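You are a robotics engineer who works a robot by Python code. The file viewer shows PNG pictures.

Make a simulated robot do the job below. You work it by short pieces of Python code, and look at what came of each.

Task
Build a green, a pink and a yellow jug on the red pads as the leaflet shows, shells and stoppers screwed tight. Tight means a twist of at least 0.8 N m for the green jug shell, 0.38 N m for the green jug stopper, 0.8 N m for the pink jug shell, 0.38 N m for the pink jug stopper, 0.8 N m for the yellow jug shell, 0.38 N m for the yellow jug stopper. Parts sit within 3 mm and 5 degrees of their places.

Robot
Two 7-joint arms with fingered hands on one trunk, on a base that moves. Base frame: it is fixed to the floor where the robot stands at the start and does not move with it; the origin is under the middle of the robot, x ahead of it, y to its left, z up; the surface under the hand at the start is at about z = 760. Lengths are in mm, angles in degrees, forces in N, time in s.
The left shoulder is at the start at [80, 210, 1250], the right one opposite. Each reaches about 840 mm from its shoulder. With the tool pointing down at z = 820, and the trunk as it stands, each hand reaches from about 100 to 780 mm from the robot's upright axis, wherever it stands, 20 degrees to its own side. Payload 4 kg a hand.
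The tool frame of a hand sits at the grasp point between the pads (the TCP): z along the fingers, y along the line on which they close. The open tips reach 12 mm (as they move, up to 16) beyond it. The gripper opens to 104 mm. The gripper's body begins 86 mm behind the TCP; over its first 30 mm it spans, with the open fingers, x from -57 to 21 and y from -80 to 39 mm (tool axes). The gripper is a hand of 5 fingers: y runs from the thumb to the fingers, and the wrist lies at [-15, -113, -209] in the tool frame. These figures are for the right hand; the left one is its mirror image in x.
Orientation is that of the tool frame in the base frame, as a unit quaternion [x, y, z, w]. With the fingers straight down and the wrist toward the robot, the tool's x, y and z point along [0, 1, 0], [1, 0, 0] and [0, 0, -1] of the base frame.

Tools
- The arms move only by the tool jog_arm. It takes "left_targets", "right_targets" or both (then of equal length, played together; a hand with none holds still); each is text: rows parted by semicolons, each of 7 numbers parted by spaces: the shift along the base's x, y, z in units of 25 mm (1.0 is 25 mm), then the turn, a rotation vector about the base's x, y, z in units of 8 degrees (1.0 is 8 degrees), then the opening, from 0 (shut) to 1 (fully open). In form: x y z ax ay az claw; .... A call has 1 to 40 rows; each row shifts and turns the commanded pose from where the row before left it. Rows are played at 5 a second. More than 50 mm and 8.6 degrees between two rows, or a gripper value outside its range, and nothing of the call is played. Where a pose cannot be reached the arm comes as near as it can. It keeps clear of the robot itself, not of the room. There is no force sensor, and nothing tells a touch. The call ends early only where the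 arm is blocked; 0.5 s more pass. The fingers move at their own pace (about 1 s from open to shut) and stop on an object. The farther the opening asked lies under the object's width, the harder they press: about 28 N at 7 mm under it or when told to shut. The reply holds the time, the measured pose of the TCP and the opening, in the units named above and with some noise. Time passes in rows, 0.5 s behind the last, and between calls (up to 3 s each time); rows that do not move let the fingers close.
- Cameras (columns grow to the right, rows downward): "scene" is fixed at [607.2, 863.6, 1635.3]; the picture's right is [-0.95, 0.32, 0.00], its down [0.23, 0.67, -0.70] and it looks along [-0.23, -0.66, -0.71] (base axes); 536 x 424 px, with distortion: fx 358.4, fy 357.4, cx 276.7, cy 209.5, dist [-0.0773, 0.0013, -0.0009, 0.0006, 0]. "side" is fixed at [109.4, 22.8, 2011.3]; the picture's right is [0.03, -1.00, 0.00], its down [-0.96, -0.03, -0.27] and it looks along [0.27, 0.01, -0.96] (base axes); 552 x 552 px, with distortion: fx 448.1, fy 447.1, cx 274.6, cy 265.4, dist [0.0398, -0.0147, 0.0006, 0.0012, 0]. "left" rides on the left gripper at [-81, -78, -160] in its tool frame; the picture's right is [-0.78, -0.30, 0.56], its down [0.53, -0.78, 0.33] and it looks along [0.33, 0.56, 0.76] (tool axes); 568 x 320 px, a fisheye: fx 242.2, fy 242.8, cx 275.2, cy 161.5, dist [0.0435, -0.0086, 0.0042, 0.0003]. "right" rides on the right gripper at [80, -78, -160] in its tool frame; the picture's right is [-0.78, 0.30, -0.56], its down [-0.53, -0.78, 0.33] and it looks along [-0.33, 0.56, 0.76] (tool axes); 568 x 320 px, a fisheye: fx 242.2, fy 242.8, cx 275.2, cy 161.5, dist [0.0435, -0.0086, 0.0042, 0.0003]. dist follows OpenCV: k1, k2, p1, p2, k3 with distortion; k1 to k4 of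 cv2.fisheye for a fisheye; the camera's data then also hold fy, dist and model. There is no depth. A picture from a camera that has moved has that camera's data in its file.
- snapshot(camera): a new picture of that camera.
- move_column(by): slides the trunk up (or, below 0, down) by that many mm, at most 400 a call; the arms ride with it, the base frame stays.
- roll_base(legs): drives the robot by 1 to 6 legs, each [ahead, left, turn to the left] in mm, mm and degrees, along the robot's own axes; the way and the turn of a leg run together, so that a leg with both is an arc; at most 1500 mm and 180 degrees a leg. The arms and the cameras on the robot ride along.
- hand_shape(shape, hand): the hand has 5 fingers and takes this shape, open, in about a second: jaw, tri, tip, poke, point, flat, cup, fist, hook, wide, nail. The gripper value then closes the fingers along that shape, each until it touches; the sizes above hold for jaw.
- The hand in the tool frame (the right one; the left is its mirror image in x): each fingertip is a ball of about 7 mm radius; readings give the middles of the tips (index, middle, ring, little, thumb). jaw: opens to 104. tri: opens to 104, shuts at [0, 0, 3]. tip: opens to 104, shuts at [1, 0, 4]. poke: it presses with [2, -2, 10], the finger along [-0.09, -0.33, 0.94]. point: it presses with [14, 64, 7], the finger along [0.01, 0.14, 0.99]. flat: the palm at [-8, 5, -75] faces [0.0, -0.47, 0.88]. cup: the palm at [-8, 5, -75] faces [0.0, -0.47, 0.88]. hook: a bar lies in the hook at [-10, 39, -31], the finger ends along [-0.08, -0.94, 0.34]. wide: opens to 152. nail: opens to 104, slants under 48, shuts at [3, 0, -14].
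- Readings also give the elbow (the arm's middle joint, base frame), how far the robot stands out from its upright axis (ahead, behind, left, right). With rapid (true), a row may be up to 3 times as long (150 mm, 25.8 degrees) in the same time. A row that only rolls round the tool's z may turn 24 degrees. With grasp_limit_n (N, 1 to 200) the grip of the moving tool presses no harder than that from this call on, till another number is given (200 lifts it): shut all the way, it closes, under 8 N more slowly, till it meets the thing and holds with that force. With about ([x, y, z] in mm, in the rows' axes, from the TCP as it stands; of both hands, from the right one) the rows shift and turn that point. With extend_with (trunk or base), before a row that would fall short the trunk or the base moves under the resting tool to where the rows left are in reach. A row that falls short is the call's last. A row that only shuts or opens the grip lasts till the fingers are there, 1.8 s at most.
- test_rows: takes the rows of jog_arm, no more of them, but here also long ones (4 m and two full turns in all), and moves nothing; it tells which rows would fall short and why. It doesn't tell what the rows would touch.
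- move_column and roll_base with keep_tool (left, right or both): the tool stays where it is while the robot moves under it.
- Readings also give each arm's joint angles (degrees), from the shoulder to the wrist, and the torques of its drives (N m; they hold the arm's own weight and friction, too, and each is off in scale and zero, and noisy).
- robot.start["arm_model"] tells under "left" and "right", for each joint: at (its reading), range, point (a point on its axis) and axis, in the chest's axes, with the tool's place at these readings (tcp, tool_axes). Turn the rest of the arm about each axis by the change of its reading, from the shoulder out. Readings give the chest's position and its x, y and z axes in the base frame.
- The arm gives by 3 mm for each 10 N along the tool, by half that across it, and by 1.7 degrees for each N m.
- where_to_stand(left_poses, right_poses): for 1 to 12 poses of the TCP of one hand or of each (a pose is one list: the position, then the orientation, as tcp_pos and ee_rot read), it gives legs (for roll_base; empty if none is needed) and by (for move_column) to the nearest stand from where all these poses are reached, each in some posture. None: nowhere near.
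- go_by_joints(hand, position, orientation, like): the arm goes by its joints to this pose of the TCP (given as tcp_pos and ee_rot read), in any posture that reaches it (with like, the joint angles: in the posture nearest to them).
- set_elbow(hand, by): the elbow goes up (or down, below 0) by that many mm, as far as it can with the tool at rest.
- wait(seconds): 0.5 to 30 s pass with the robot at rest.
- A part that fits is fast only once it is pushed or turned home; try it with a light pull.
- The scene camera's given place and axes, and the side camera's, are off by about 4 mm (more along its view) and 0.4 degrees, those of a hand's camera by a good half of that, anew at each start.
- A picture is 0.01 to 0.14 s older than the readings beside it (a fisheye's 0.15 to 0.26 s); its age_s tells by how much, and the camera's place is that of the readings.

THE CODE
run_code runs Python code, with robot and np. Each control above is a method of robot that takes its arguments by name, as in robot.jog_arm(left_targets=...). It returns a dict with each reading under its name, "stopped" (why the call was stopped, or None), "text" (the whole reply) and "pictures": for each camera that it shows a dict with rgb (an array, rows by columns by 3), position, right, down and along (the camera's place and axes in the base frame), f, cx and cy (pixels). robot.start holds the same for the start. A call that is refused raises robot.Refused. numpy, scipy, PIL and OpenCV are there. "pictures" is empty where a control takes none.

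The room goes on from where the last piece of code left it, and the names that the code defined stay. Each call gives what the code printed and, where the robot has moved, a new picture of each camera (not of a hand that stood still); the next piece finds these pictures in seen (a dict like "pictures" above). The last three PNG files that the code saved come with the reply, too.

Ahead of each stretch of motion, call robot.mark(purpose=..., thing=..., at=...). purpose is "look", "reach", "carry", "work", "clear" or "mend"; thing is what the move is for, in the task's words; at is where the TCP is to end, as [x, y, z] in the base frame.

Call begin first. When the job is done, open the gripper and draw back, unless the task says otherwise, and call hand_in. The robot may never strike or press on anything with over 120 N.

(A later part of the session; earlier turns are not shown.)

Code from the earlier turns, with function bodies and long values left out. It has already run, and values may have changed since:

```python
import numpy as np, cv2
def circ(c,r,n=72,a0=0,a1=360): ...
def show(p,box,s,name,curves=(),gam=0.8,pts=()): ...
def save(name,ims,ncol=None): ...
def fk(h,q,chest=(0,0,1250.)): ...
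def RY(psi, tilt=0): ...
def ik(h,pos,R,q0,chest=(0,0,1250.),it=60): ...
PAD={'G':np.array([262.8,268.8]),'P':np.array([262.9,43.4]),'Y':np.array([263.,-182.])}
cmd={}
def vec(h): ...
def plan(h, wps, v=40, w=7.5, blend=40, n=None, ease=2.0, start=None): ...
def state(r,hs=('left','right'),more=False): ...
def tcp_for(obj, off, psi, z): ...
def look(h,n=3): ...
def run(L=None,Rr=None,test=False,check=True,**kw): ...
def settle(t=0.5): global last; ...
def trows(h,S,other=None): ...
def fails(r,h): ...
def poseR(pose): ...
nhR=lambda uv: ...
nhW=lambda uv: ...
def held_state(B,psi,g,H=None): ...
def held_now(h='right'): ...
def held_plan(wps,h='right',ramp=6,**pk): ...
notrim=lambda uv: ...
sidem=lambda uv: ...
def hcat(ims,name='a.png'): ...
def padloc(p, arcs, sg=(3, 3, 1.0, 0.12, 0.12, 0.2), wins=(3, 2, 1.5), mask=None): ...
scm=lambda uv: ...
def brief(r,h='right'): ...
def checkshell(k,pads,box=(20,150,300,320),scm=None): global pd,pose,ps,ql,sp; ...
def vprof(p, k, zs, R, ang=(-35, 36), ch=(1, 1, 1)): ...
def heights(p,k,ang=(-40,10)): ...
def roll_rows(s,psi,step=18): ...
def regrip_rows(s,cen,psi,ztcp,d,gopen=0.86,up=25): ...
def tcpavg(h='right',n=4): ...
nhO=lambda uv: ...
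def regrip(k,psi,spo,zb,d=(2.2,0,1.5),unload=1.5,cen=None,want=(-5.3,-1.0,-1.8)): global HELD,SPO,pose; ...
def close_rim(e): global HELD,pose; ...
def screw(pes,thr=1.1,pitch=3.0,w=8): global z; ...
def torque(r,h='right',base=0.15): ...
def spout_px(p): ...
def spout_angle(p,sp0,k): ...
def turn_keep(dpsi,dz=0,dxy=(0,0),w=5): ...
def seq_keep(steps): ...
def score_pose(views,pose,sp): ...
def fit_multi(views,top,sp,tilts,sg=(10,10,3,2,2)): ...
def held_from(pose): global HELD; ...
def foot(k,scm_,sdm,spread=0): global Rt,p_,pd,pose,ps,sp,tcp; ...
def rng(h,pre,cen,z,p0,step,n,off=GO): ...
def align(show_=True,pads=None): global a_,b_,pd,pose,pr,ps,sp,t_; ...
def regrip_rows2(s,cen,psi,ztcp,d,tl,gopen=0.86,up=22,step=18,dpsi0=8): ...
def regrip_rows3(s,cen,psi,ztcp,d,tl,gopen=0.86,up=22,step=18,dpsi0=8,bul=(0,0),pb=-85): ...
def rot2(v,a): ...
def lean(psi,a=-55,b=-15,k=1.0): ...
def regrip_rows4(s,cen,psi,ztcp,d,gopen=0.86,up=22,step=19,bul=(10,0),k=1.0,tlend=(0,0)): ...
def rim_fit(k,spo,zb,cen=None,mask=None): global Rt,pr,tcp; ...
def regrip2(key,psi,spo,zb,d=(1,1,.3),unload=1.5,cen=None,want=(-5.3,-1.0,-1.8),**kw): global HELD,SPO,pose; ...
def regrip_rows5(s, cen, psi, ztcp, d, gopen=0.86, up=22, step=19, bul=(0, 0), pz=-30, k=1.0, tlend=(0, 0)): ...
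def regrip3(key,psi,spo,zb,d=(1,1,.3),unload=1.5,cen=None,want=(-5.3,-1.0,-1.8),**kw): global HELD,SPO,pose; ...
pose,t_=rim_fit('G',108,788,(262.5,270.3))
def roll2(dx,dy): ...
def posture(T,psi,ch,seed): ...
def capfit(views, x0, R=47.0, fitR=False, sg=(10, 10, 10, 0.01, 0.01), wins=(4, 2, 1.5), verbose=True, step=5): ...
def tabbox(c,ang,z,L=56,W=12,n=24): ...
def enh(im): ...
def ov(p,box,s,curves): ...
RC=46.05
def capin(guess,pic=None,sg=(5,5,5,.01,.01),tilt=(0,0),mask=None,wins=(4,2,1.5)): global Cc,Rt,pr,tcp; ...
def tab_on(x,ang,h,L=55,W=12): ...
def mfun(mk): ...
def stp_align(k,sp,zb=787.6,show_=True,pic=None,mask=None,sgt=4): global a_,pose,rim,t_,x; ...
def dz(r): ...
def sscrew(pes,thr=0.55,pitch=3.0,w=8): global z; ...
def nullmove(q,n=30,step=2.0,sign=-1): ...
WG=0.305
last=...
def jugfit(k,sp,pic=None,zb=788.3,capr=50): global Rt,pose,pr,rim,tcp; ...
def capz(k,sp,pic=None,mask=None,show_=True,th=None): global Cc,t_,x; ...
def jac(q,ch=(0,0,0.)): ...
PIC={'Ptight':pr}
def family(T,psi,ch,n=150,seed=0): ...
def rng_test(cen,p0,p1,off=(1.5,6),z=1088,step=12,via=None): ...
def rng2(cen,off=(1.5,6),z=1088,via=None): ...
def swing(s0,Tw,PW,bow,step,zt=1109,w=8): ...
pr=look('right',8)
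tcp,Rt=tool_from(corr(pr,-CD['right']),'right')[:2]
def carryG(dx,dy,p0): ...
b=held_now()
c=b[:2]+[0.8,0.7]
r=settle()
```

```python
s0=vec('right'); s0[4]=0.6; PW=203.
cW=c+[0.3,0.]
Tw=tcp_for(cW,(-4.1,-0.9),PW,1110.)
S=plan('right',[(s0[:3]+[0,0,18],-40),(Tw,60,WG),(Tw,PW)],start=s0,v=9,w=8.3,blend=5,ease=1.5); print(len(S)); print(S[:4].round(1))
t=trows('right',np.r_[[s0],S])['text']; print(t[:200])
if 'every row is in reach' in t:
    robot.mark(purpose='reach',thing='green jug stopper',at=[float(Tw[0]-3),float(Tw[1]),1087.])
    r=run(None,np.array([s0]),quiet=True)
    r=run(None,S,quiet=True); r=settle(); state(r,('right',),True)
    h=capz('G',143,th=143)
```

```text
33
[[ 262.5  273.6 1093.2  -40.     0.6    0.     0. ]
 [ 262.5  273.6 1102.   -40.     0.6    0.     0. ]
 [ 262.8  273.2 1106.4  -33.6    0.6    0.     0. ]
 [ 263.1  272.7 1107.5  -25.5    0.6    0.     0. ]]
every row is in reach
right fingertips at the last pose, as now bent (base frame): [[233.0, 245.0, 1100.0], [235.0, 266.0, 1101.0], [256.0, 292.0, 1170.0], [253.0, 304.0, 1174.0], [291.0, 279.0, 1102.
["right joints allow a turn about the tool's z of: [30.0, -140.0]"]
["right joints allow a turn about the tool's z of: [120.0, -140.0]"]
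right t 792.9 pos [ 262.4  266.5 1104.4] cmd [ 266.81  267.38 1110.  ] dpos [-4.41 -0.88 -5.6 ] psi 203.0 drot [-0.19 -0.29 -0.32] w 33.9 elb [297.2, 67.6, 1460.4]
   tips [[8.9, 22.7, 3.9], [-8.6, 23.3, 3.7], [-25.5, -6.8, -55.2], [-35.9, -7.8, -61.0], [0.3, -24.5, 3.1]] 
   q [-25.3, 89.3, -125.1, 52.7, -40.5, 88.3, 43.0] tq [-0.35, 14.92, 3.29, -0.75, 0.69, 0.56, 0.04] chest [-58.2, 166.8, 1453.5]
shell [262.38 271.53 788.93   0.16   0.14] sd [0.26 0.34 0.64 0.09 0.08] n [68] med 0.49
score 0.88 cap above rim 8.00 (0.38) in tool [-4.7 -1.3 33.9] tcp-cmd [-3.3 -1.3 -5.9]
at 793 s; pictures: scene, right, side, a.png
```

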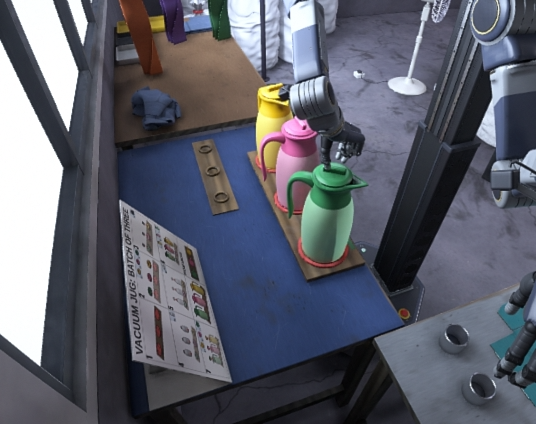

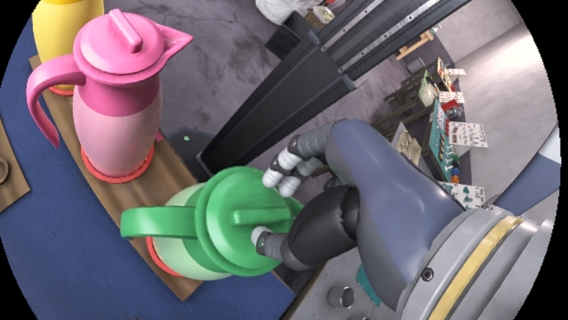

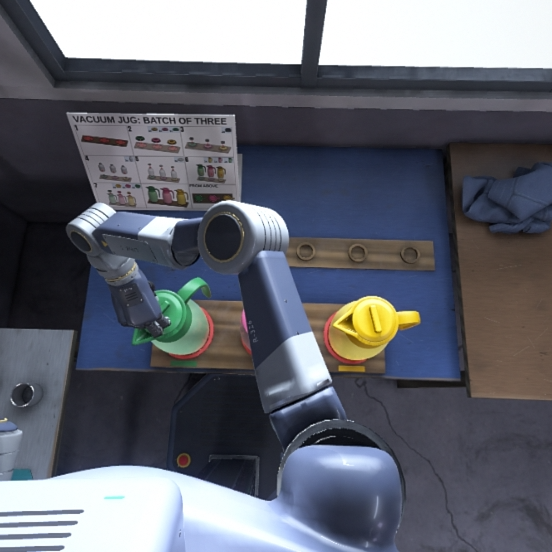

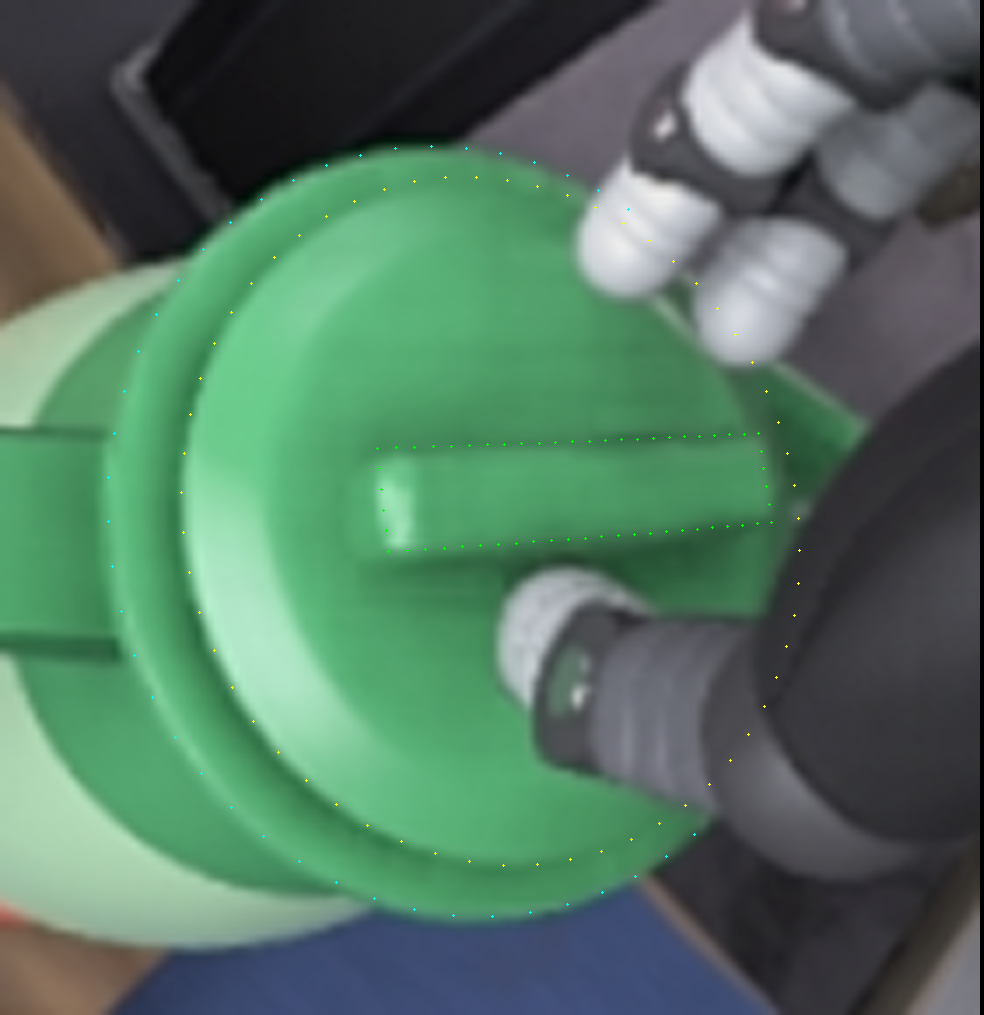

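```python
HELD=dict(bot=np.array([-4.1,-0.9,18.]),a=np.array([0,0,-1.]))
c=held_now()[:2]+(RY(PW)@[-0.5,-0.4,0])[:2]; print(c)
q0=np.array(r['right_joint angles']); ch=np.array(r['chest position'])
for step in (5,6.5,8):
    ps_=np.arange(PW,20,-step)[:39]
    Tt=[held_state((c[0],c[1],1073),p,WG) for p in ps_]
    rr=trows('right',Tt); f,why=fails(rr,'right'); print(step,[ps_[i] for i in f],why)
q=q0.copy()
for p in np.arange(PW,20,-4):
    s=held_state((c[0]-3.5,c[1],1069),p,WG); q,e=ik('right',s[:3],RY(p),q,ch)
    if int(p)%8==3: print(p,q.round(0),fk('right',q,ch)[2][3].round(0),'%.4f'%e)
```

```text
[266.21 272.12]
5 [] 
6.5 [] 
8 [] 
203.0 [ -27.   86. -126.   49.  -41.   88.   41.] [ 295.   75. 1447.] 0.0000
195.0 [ -24.   87. -125.   51.  -39.   85.   46.] [ 300.   61. 1448.] 0.0000
187.0 [ -21.   87. -125.   54.  -37.   81.   52.] [ 305.   47. 1449.] 0.0000
179.0 [ -18.   87. -125.   57.  -36.   76.   58.] [ 309.   33. 1452.] 0.0000
171.0 [ -15.   88. -125.   60.  -34.   71.   64.] [ 313.   18. 1455.] 0.0000
163.0 [ -12.   89. -125.   64.  -33.   65.   69.] [ 316.    3. 1459.] 0.0000
155.0 [ -10.   89. -126.   68.  -32.   59.   75.] [ 318.  -10. 1463.] 0.0000
147.0 [  -7.   90. -126.   72.  -31.   53.   80.] [ 318.  -23. 1468.] 0.0000
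139.0 [  -5.   92. -127.   76.  -30.   46.   86.] [ 319.  -33. 1474.] 0.0000
131.0 [  -4.   93. -129.   80.  -29.   39.   92.] [ 318.  -41. 1482.] 0.0000
123.0 [  -3.   94. -131.   84.  -28.   31.   98.] [ 317.  -45. 1491.] 0.0000
115.0 [  -3.   96. -133.   88.  -27.   23.  104.] [ 316.  -45. 1501.] 0.0000
107.0 [  -4.   99. -136.   91.  -25.   15.  111.] [ 314.  -40. 1514.] 0.0000
99.0 [  -6.  101. -140.   95.  -22.    7.  117.] [ 310.  -29. 1527.] 0.0000
91.0 [  -9.  104. -144.   98.  -18.   -2.  122.] [ 305.  -12. 1541.] 0.0000
83.0 [ -12.  106. -147.  101.  -10.   -9.  124.] [ 299.    5. 1551.] 0.0003
75.0 [ -14.  106. -147.  103.    4.  -16.  118.] [ 297.   12. 1552.] 0.0001
67.0 [ -16.  106. -147.  105.   12.  -23.  119.] [ 295.   21. 1552.] 0.0000
59.0 [ -18.  106. -147.  106.   18.  -30.  122.] [ 292.   33. 1552.] 0.0000
51.0 [ -21.  106. -147.  106.   25.  -36.  125.] [ 289.   45. 1551.] 0.0000
43.0 [ -23.  105. -146.  106.   31.  -42.  128.] [ 285.   57. 1549.] 0.0000
35.0 [ -25.  105. -145.  106.   38.  -47.  130.] [ 282.   67. 1545.] 0.0000
27.0 [ -28.  104. -143.  105.   44.  -52.  133.] [ 279.   77. 1541.] 0.0000
at 793 s; pictures: scene, side
```

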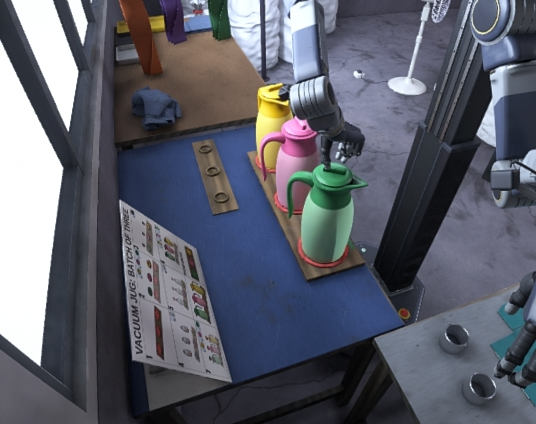

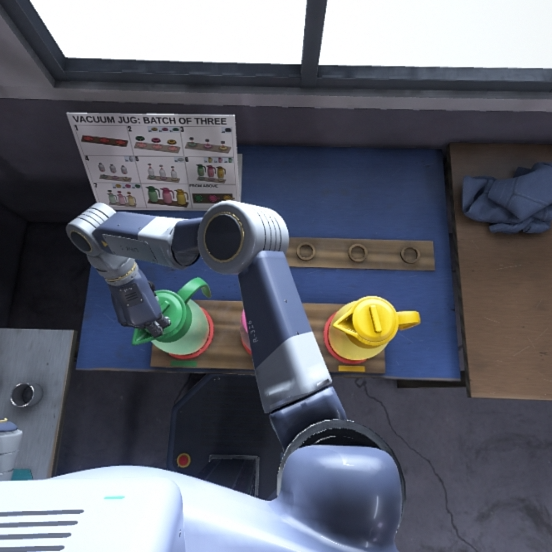

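```python
z=1074.
r=run(None,held_plan([((c[0],c[1],z),PW)],v=7,ramp=2),quiet=True); brief(r)
robot.mark(purpose='work',thing='green jug stopper',at=[262,269,1086])
L0=-0.25
sscrew([130],thr=0.8,pitch=10.0,w=7.5); print(last['right_joint angles'])
sscrew([88],thr=0.8,pitch=10.0,w=5)
r=settle(); brief(r); print(r['right_joint angles'])
h=capz('G',143,th=cmd['right']['psi']-46)
```

```text
["right joints allow a turn about the tool's z of: [270.0, -260.0]"]
t 794.3 Bz 1074.0 psi 203.0 dpos [-4.5  0.4 -5.8] lag [-0.35 -0.32 -0.32] w 33.6 tq [0.25, 13.61, 2.75, -0.74, 0.46, 0.19, -0.04] thumb [0.3, -24.5, 3.1] idx [8.9, 22.7, 3.9]
["right joints allow a turn about the tool's z of: [40.0, -330.0]"]
t 796.7 Bz 1072.0 psi 130.0 dpos [-3.5  0.4 -2.6] lag [-0.66  0.13 -0.27] w 29.3 tq [0.39, 10.86, 2.34, 0.88, 0.43, 0.04, 0.06] thumb [-1.6, -21.7, 2.4] idx [8.2, 18.8, 4.0]
    mid [-8.2, 21.2, 3.4] T -0.01 0.07
[-3.7, 93.0, -128.4, 80.6, -30.7, 38.2, 95.0]
["right joints allow a turn about the tool's z of: [0.0, -360.0]"]
t 799.0 Bz 1070.8 psi 88.0 dpos [-4.  -0.3 -2.1] lag [0.01 0.34 0.05] w 29.6 tq [0.08, 10.66, 1.73, 0.32, 0.28, -0.29, 0.16] thumb [-4.4, -23.8, 1.9] idx [8.2, 18.8, 4.0]
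    mid [-9.0, 21.8, 3.5] T 0.18 0.20
t 799.5 Bz 1070.8 psi 88.0 dpos [-4.  -0.3 -2.1] lag [-0.11  0.35  0.05] w 29.6 tq [0.28, 10.36, 1.88, 0.07, 0.15, -0.26, 0.2] thumb [-4.4, -23.8, 1.9] idx [8.2, 18.8, 4.0]
[-10.3, 104.8, -145.1, 98.9, -16.5, -4.2, 125.2]
shell [263.47 269.64 789.36   0.14   0.25] sd [0.2  0.24 0.52 0.08 0.08] n [93] med 0.33
score 0.86 cap above rim 7.50 (0.39) in tool [-5.7 -3.  16.6] tcp-cmd [-3.  -1.  -2.1]
at 799 s; pictures: scene, right, side, a.png
```

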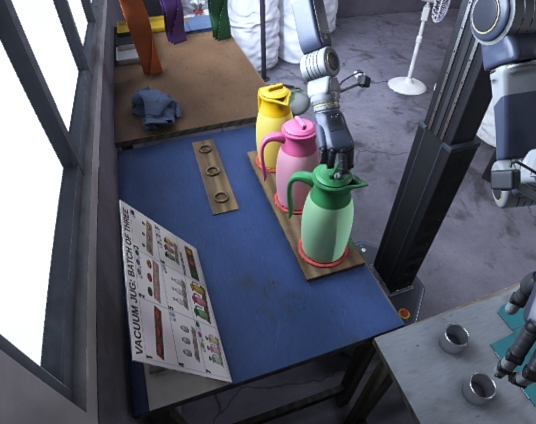

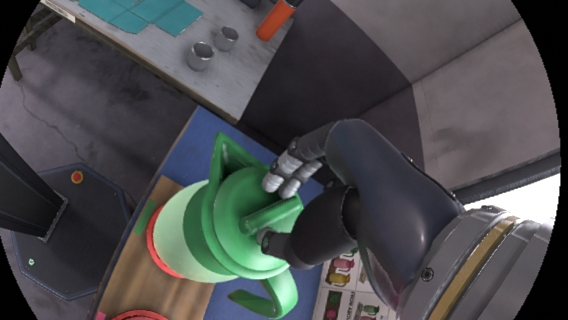

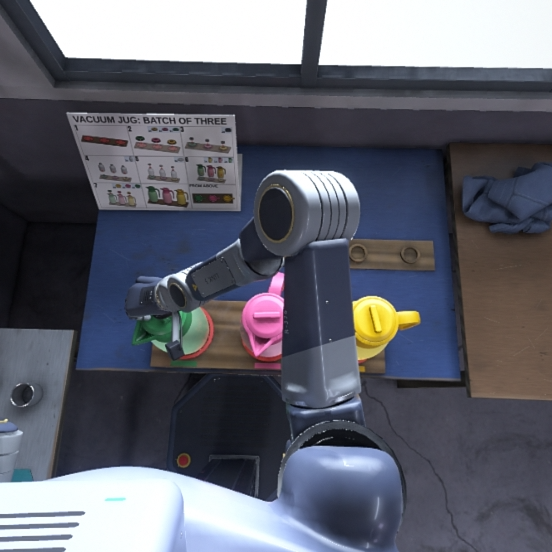

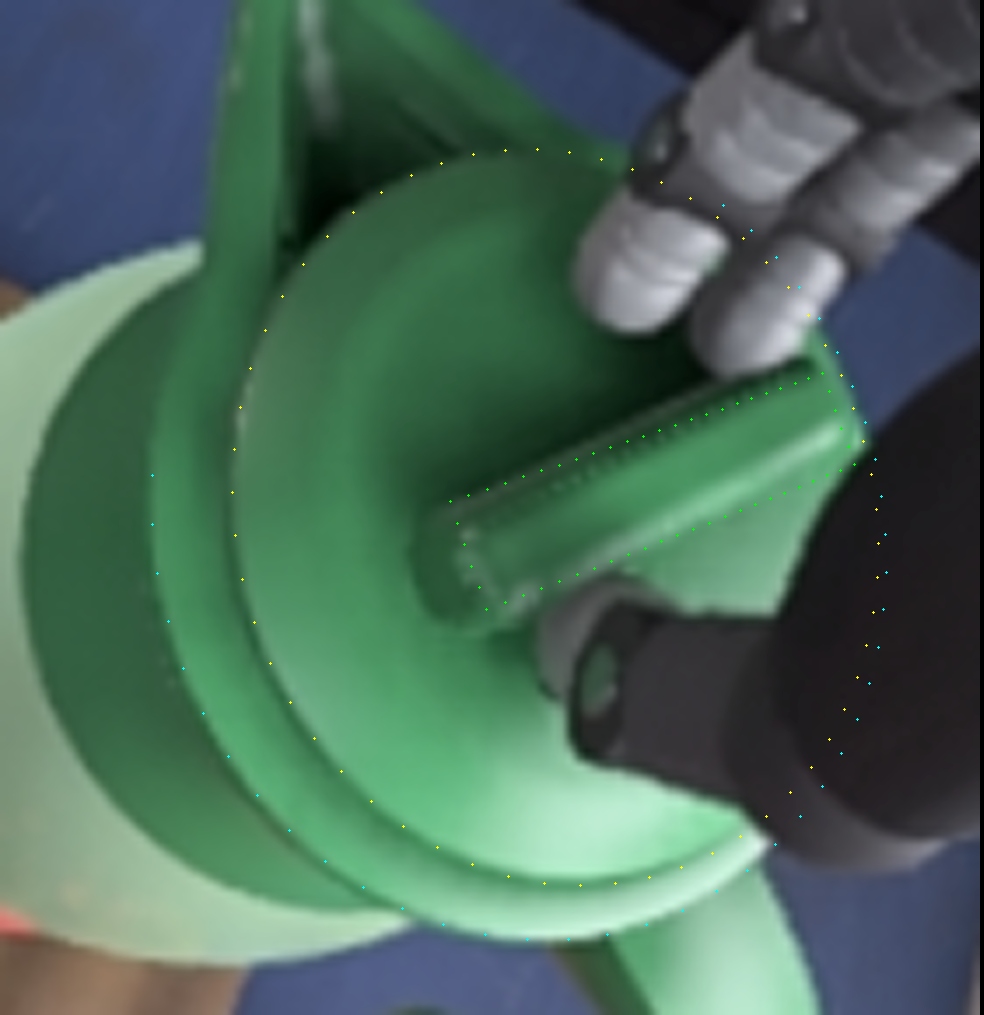

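```python
for w in (3,4,5):
    print(w,trows('right',held_plan([((c[0],c[1],z),48)],w=w,ramp=3,ease=.2))['text'][:150])
sscrew([70,62,55],thr=1.4,pitch=1.0,w=4)
r=settle(); brief(r); print(r['right_joint angles'],torque(r,base=L0))
h=capz('G',143,th=cmd['right']['psi']-35)
```

```text
3 every row is in reach
right fingertips at the last pose, as now bent (base frame): [[266.0, 295.0, 1080.0], [281.0, 286.0, 1080.0], [273.0, 254.0, 114
4 every row is in reach
right fingertips at the last pose, as now bent (base frame): [[266.0, 295.0, 1080.0], [281.0, 286.0, 1080.0], [273.0, 254.0, 114
5 every row is in reach
right fingertips at the last pose, as now bent (base frame): [[266.0, 295.0, 1080.0], [281.0, 286.0, 1080.0], [273.0, 254.0, 114
["right joints allow a turn about the tool's z of: [150.0, -260.0]"]
t 800.8 Bz 1070.8 psi 70.0 dpos [-5.3  1.9 -1.6] lag [-0.05  0.36  0.42] w 29.7 tq [1.31, 9.59, 1.84, 0.19, 0.39, -0.5, 0.3] thumb [-7.8, -24.7, 2.2] idx [8.2, 18.8, 4.0]
    mid [-7.6, 23.4, 4.4] T 0.39 0.38
["right joints allow a turn about the tool's z of: [150.0, -250.0]"]
t 801.6 Bz 1070.7 psi 62.0 dpos [-5.7  1.6 -1.5] lag [-0.08  0.61  0.71] w 31.3 tq [1.44, 10.41, 0.37, 0.58, 0.61, -0.57, 0.33] thumb [-9.7, -23.9, 1.4] idx [9.1, 22.5, 3.0]
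    mid [-6.9, 24.0, 3.4] T 0.56 0.41
["right joints allow a turn about the tool's z of: [130.0, -260.0]"]
t 802.4 Bz 1070.7 psi 55.0 dpos [-5.3  1.9 -2.2] lag [0.02 0.83 0.81] w 30.9 tq [2.36, 9.74, 0.77, 0.42, 0.59, -0.62, 0.28] thumb [-11.8, -24.0, 2.3] idx [9.1, 22.5, 3.0]
    mid [-6.9, 24.0, 3.4] T 0.62 0.35
t 802.9 Bz 1070.7 psi 55.0 dpos [-5.3  1.7 -2.2] lag [-0.16  0.65  0.81] w 30.9 tq [2.2, 10.06, 0.61, 0.19, 0.69, -0.79, 0.28] thumb [-11.8, -24.0, 2.3] idx [9.1, 22.5, 3.0]
[-13.5, 101.8, -140.5, 106.1, 25.1, -34.5, 112.1] (np.float64(0.6243409497126048), np.float64(0.3501728065644564))
shell [262.57 269.18 788.41   0.23   0.24] sd [0.21 0.26 0.54 0.1  0.07] n [79] med 0.26
score 0.84 cap above rim 1.25 (0.31) in tool [-9.6 -2.2 22.9] tcp-cmd [-6.1  0.  -2.7]
at 803 s; pictures: scene, right, side, a.png
```

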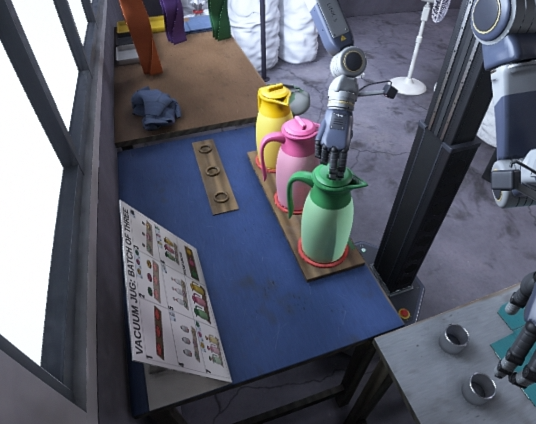

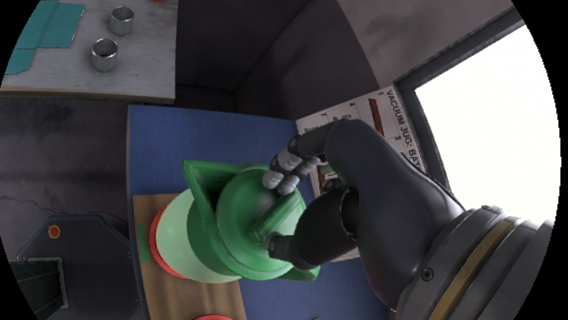

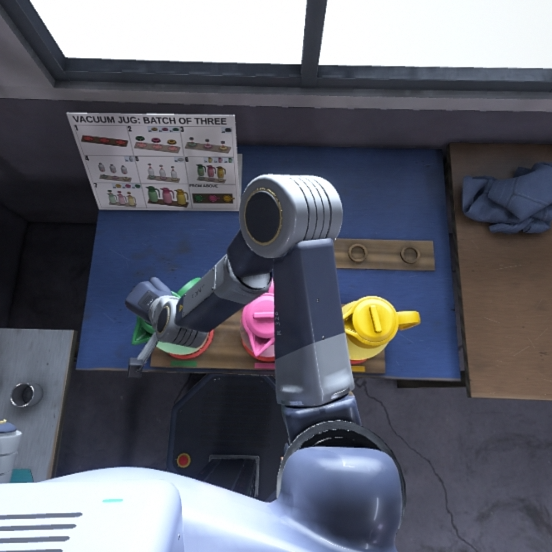

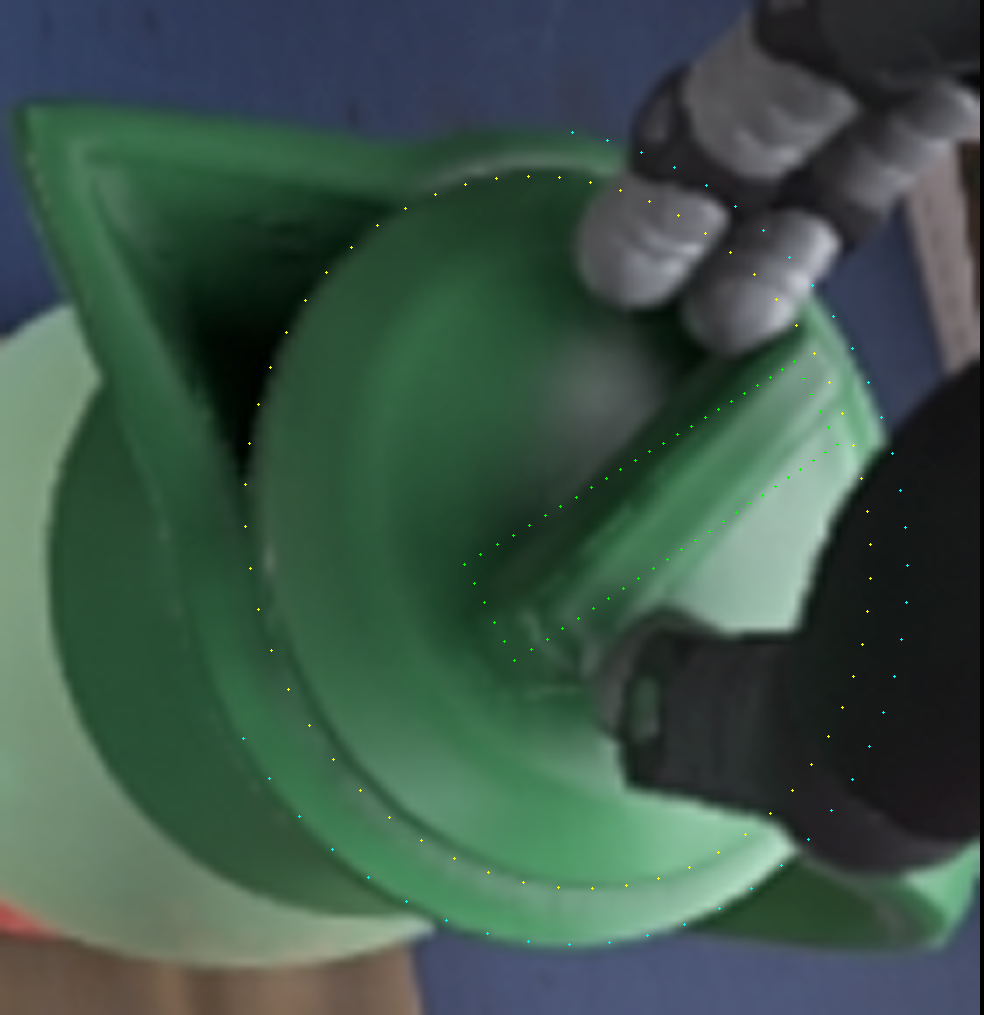

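```python
PIC['G55']=pr
s=vec('right'); s[4]=0.262
r=run(None,np.array([s,s,s]),quiet=True); brief(r); print(r['right_fingertips'][1],torque(r,base=L0))
r=settle(); brief(r); print(r['right_fingertips'][1],torque(r,base=L0))
sc=jugfit('G',143); x=np.r_[rim+7*poseR(pose)[:,2],pose[3:5]]; print('axis in tool',(Rt.T@(x[:3]-tcp)).round(1))
hcat([show(pr,(180,145,320,290),7,None,[tab_on(x,28,17.5)],0.7)])
```

```text
["right joints allow a turn about the tool's z of: [130.0, -260.0]"]
t 804.2 Bz 1070.7 psi 55.0 dpos [-5.3  1.5 -1.9] lag [0.21 0.66 0.67] w 26.0 tq [1.24, 9.84, 0.3, 0.13, 0.77, -0.53, 0.26] thumb [-11.7, -22.4, 2.0] idx [9.1, 18.2, 4.2]
[-5.3, 23.5, 4.1] (np.float64(0.5400587390120841), np.float64(0.32554486975297514))
t 804.7 Bz 1070.7 psi 55.0 dpos [-5.1  1.8 -1.7] lag [0.21 0.66 0.67] w 25.8 tq [1.44, 10.09, 0.56, 0.43, 0.84, -0.56, 0.25] thumb [-11.7, -22.4, 2.0] idx [8.3, 19.8, 4.1]
[-5.3, 23.5, 4.1] (np.float64(0.5400587390120841), np.float64(0.31337760412253873))
shell [263.55 268.43 788.28   0.12   0.21] sd [0.21 0.26 0.48 0.1  0.07] n [81] med 0.35
axis in tool [-9.2 -2.2 18.1]
at 805 s; pictures: scene, right, side, a.png
```

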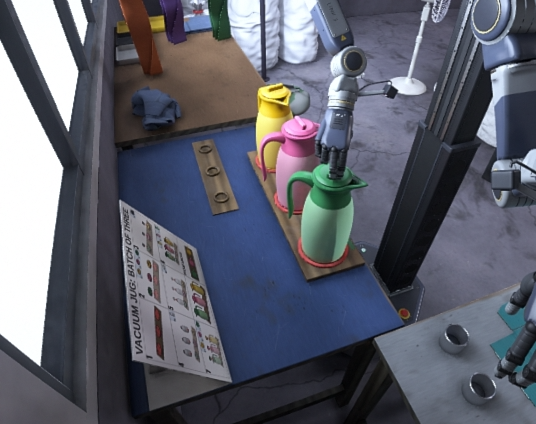

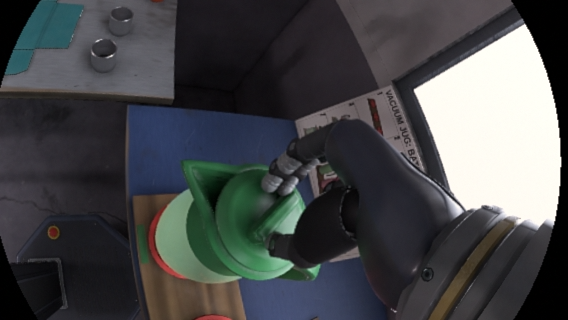

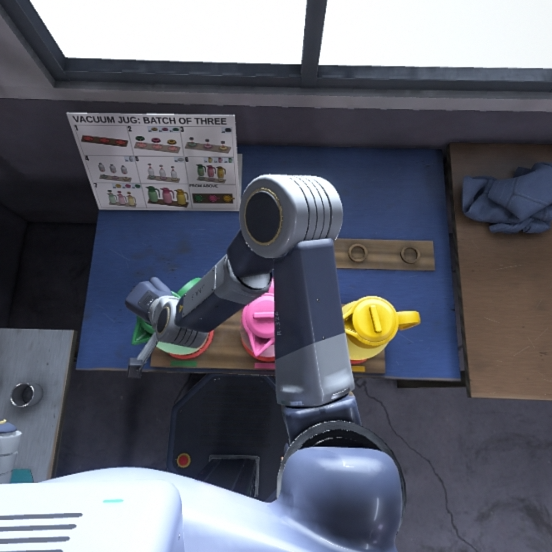

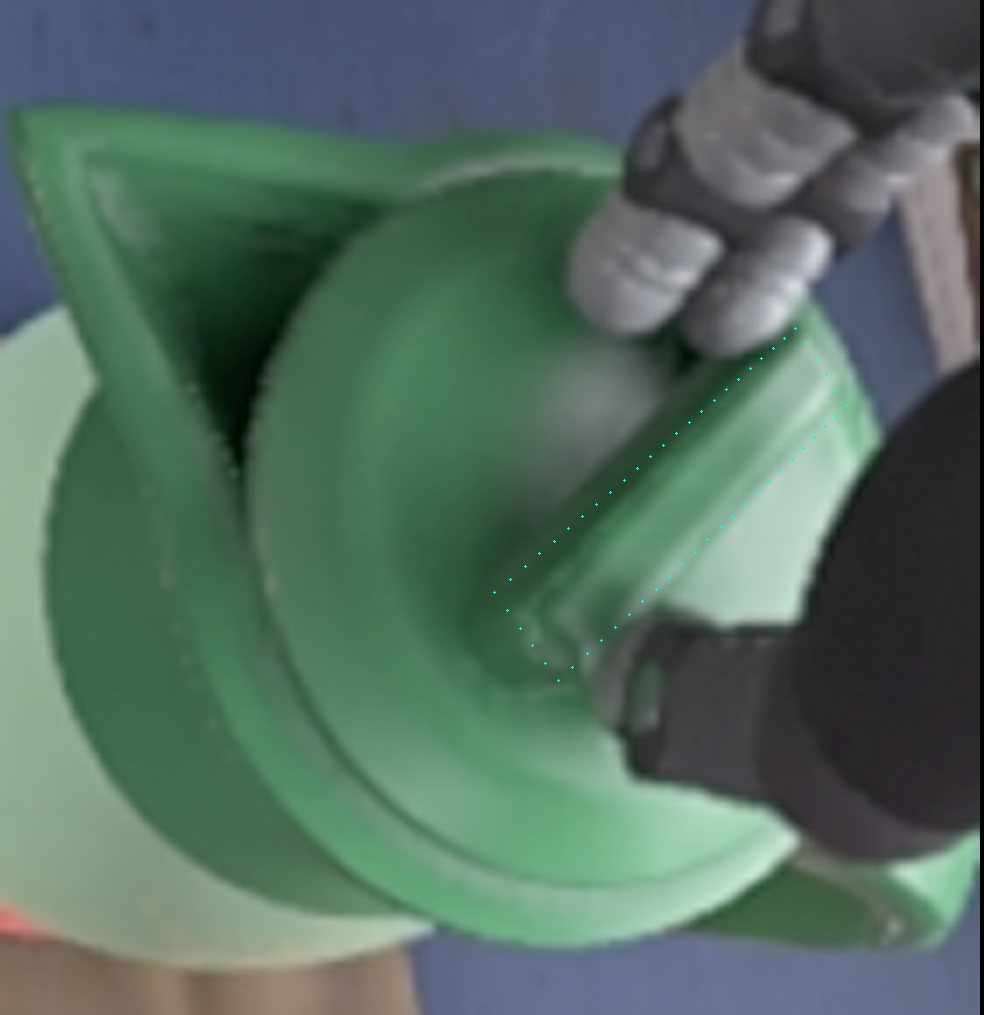

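```python
HELD=dict(bot=np.array([-6.8,-1.5,18.]),a=np.array([0,0,-1.]))
S=held_plan([((c[0],c[1],z),44,0.31)],w=3,ramp=3,ease=.2); print(S.round(2))
r=run(None,S,quiet=True); brief(r); print(r['right_fingertips'][1],torque(r,base=L0))
r=settle(); brief(r); print(r['right_fingertips'][1],torque(r,base=L0))
sc=jugfit('G',143); x=np.r_[rim+7*poseR(pose)[:,2],pose[3:5]]; print('axis in tool',(Rt.T@(x[:3]-tcp)).round(1))
hcat([show(pr,(180,145,320,290),7,None,[tab_on(x,28,17.5)],0.7)])
```

```text
[[ 263.15  275.94 1088.71   52.25    0.27    0.      0.  ]
 [ 262.95  276.66 1088.71   49.5     0.29    0.      0.  ]
 [ 262.75  277.37 1088.71   46.75    0.3     0.      0.  ]
 [ 262.57  278.06 1088.71   44.      0.31    0.      0.  ]]
["right joints allow a turn about the tool's z of: [120.0, -270.0]"]
t 806.0 Bz 1070.7 psi 44.0 dpos [-3.7  1.4 -1.4] lag [0.13 0.32 1.33] w 33.2 tq [1.03, 8.91, 2.45, 0.95, 0.63, -0.08, 0.62] thumb [-11.4, -24.7, 0.6] idx [7.5, 23.0, 3.7]
[-5.3, 23.5, 4.1] (np.float64(0.9313053675607831), np.float64(0.7784597496654455))
t 806.5 Bz 1070.7 psi 44.0 dpos [-2.8  0.6 -1.3] lag [0.2  0.17 2.21] w 33.4 tq [1.33, 9.54, 2.12, 1.1, 1.02, -0.36, 0.84] thumb [-11.6, -25.2, 1.7] idx [7.5, 23.0, 3.7]
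[-7.6, 23.8, 3.9] (np.float64(1.4445265663851192), np.float64(1.054815588824756))
shell [261.42 270.72 788.88   0.21   0.19] sd [0.2  0.24 0.5  0.09 0.07] n [77] med 0.32
axis in tool [-9.5 -3.1 17.3]
at 806 s; pictures: scene, right, side, a.png
```

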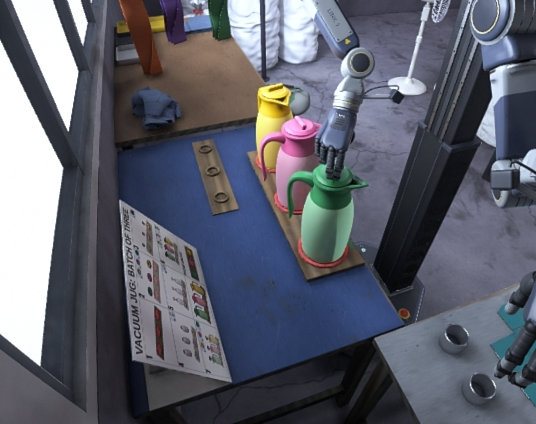

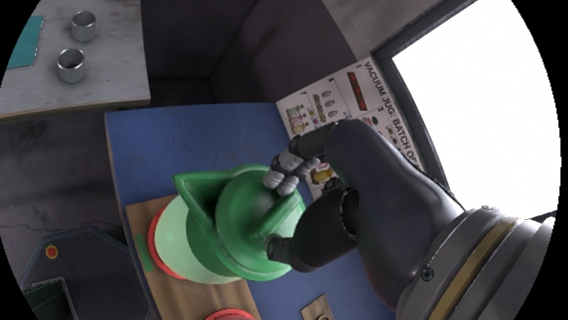

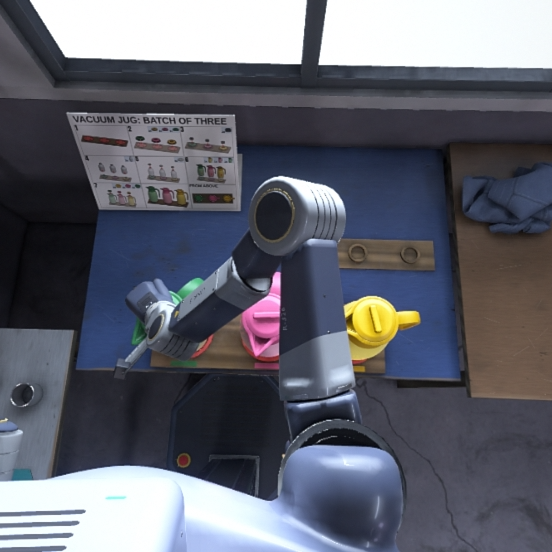

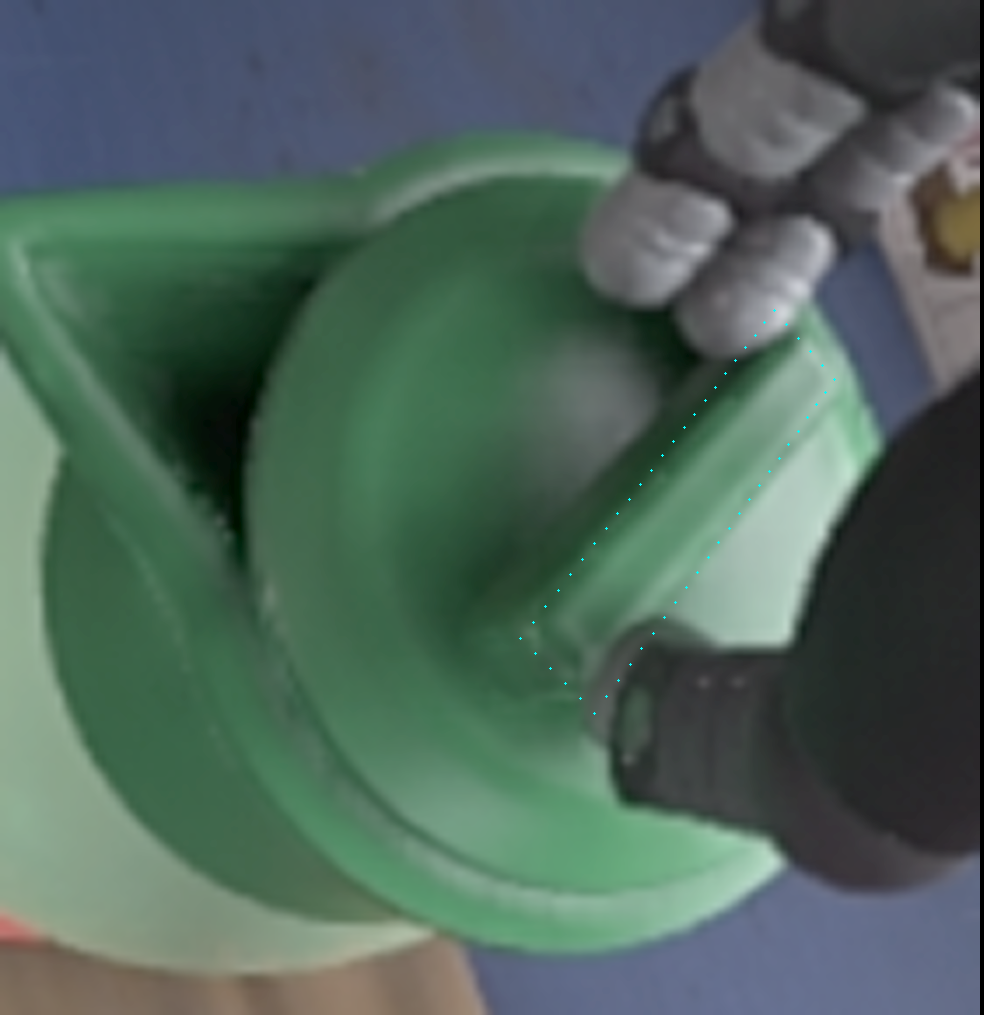

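```python
PIC['Gtight']=pr
robot.mark(purpose='clear',thing='green jug stopper',at=[262,272,1110])
HELD=dict(bot=np.array([-4.8,-1.2,18.]),a=np.array([0,0,-1.]))
S=held_plan([((c[0],c[1],1071),70),((c[0],c[1],1073),76),((c[0],c[1],1096),78)],v=9,w=7,ramp=3,blend=2,ease=1); print(S.round(1))
r=run(None,S,quiet=True); r=settle(); state(r,('right',),True); brief(r)
h=capz('G',143,th=24); PIC['Gdone']=pr
```

```text
[[ 262.5  277.7 1088.7   47.1    0.3    0.     0. ]
 [ 262.3  277.  1088.8   53.2    0.3    0.     0. ]
 [ 262.2  276.3 1088.9   59.3    0.3    0.     0. ]
 [ 262.1  275.5 1089.1   65.5    0.3    0.     0. ]
 [ 262.   274.8 1089.7   71.6    0.3    0.     0. ]
 [ 261.8  274.4 1094.3   76.3    0.3    0.     0. ]
 [ 261.8  274.4 1102.2   77.     0.3    0.     0. ]
 [ 261.8  274.3 1110.1   77.7    0.3    0.     0. ]
 [ 261.8  274.3 1114.    78.     0.3    0.     0. ]]
["right joints allow a turn about the tool's z of: [150.0, -200.0]"]
right t 809.3 pos [ 256.9  272.5 1109.8] cmd [ 261.77  274.3  1114.  ] dpos [-4.87 -1.8  -4.2 ] psi 78.0 drot [-0.29  0.49 -0.4 ] w 33.1 elb [304.2, -33.3, 1548.0]
   tips [[7.5, 23.0, 3.7], [-9.4, 23.4, 3.9], [-25.3, -7.3, -56.4], [-36.0, -8.1, -62.1], [-0.2, -23.9, 2.7]] 
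   q [-5.9, 105.2, -137.1, 104.8, 32.9, -15.3, 82.1] tq [0.15, 10.84, 3.59, -0.46, -0.21, 0.17, 0.0] chest [-58.7, 164.8, 1453.9]
t 809.3 Bz 1096.0 psi 78.0 dpos [-4.9 -1.8 -4.2] lag [-0.29  0.49 -0.4 ] w 33.1 tq [0.15, 10.84, 3.59, -0.46, -0.21, 0.17, 0.0] thumb [-0.2, -23.9, 2.7] idx [7.5, 23.0, 3.7]
shell [260.96 270.15 788.93   0.18   0.33] sd [0.22 0.27 0.63 0.09 0.09] n [89] med 0.39
score 0.87 cap above rim 7.50 (0.27) in tool [-8.2 -1.6 39.7] tcp-cmd [-6.5 -1.5 -4.5]
at 809 s; pictures: scene, right, side, a.png
```

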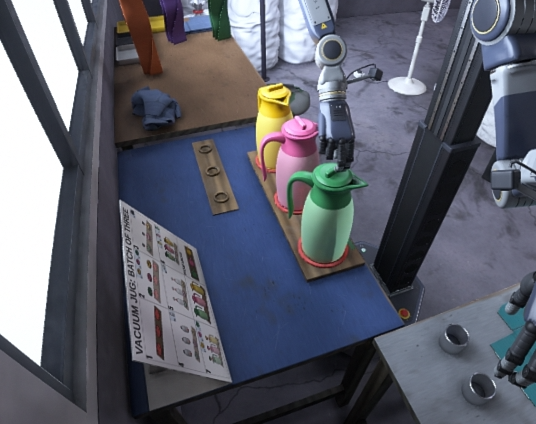

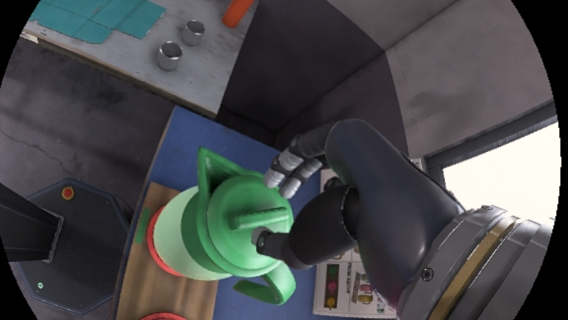

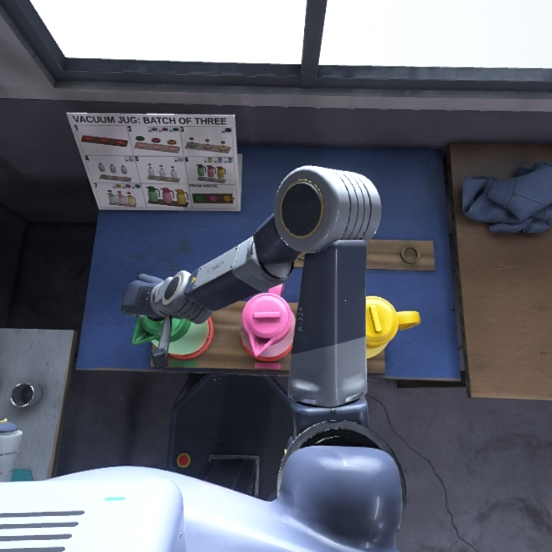

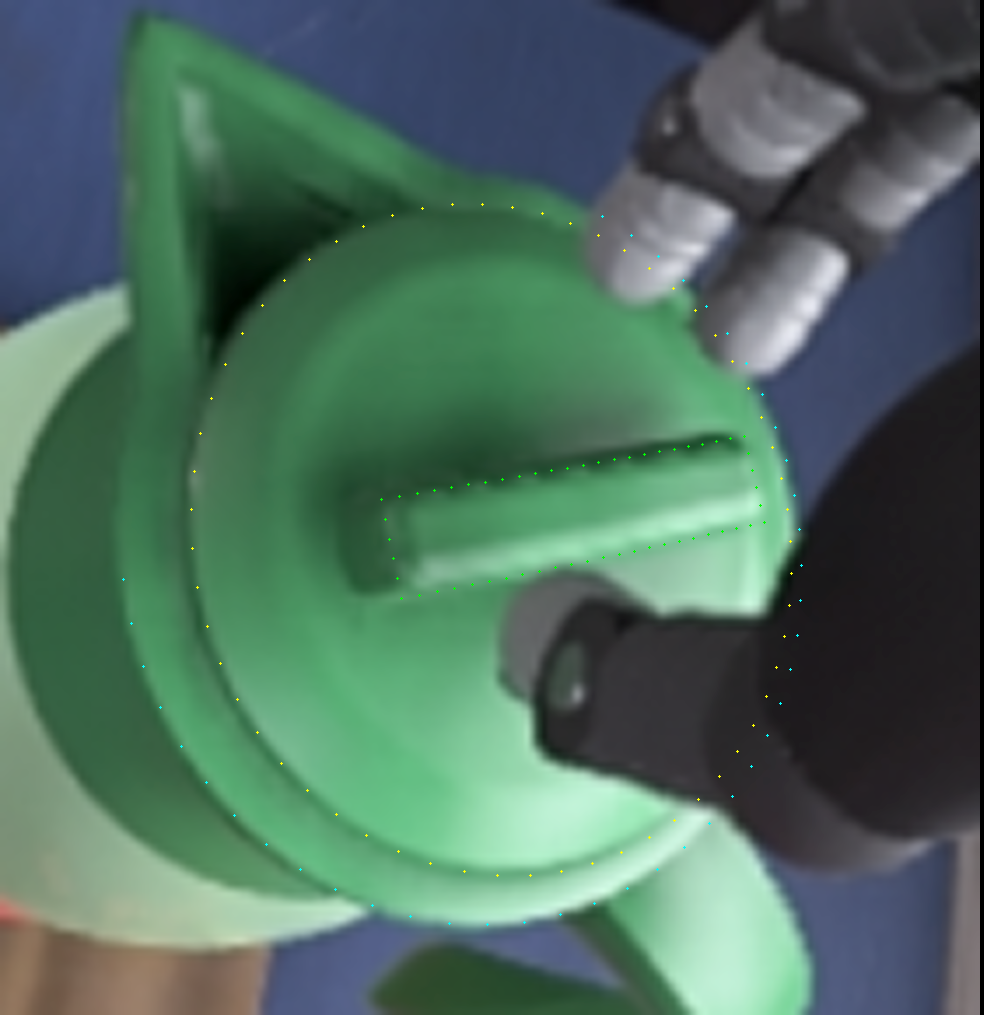

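```python
robot.mark(purpose='clear',thing='green jug',at=[170,270,1230])
for tgt,ps_ in [((170,275,1230),66),((200,275,1230),66),((240,275,1230),70)]:
    S=plan('right',[((258,274,1160),76,0.6),(tgt,ps_,1.0)],v=25,w=4,blend=30)
    t=trows('right',S)['text']; print(tgt,len(S),t[:140])
    if 'every row is in reach' in t: break
robot.mark(purpose='clear',thing='green jug',at=list(map(float,tgt)))
r=run(None,S,quiet=True); r=settle(); state(r,more=True)
ps=look('scene',10); pd=look('side',10)
print({k:heights(ps,k) for k in 'GPY'})
save('a.png',[show(ps,(235,70,385,285),6,None,[],0.9)])
save('b.png',[show(pd,(120,255,440,385),5,None,[circ((*PAD[k],1068),RC) for k in 'GPY'],0.9)])
```

```text
(170, 275, 1230) 9 every row is in reach
right fingertips at the last pose, as now bent (base frame): [[168.0, 299.0, 1221.0], [183.0, 292.0, 1221.0], [186.0, 
["right joints allow a turn about the tool's z of: [70.0, -30.0]"]
left t 812.9 pos [ 266.3  781.9 1201.7] cmd [ 263.21  782.11 1199.  ] dpos [ 3.09 -0.21  2.7 ] psi 45.3 drot [-0.17  0.19 -0.27] w 81.6 elb [23.6, 551.0, 1209.8]
   tips [[-9.1, 47.9, 3.2], [9.4, 47.6, 4.4], [24.2, -6.7, -54.8], [37.1, -7.9, -62.7], [-0.2, -49.8, 3.3]] 
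   q [85.3, 38.9, -27.9, 95.4, 24.2, -92.0, -3.0] tq [-0.65, 11.42, 1.99, 4.44, 0.03, 0.93, 0.0] chest [-60.3, 165.2, 1454.5]
right t 812.9 pos [ 164.4  273.8 1225.4] cmd [ 170.  275. 1230.] dpos [-5.6 -1.2 -4.6] psi 66.0 drot [ 0.03  0.7  -0.24] w 99.1 elb [313.0, -67.2, 1512.0]
   tips [[9.3, 58.7, 2.9], [-8.1, 59.2, 4.6], [-25.3, -7.3, -56.4], [-36.0, -8.1, -62.1], [-0.3, -59.9, 1.4]] 
   q [-0.2, 100.5, -100.8, 125.5, 56.2, -59.3, 73.6] tq [0.54, 8.75, 4.14, -0.02, -0.68, 0.33, -0.04] chest [-60.3, 165.2, 1454.5]
{'G': (np.float64(789.08), np.float64(789.07)), 'P': (np.float64(788.34), np.float64(790.07)), 'Y': (np.float64(788.36), np.float64(795.0))}
at 813 s; pictures: scene, right, side, a.png, b.png
```

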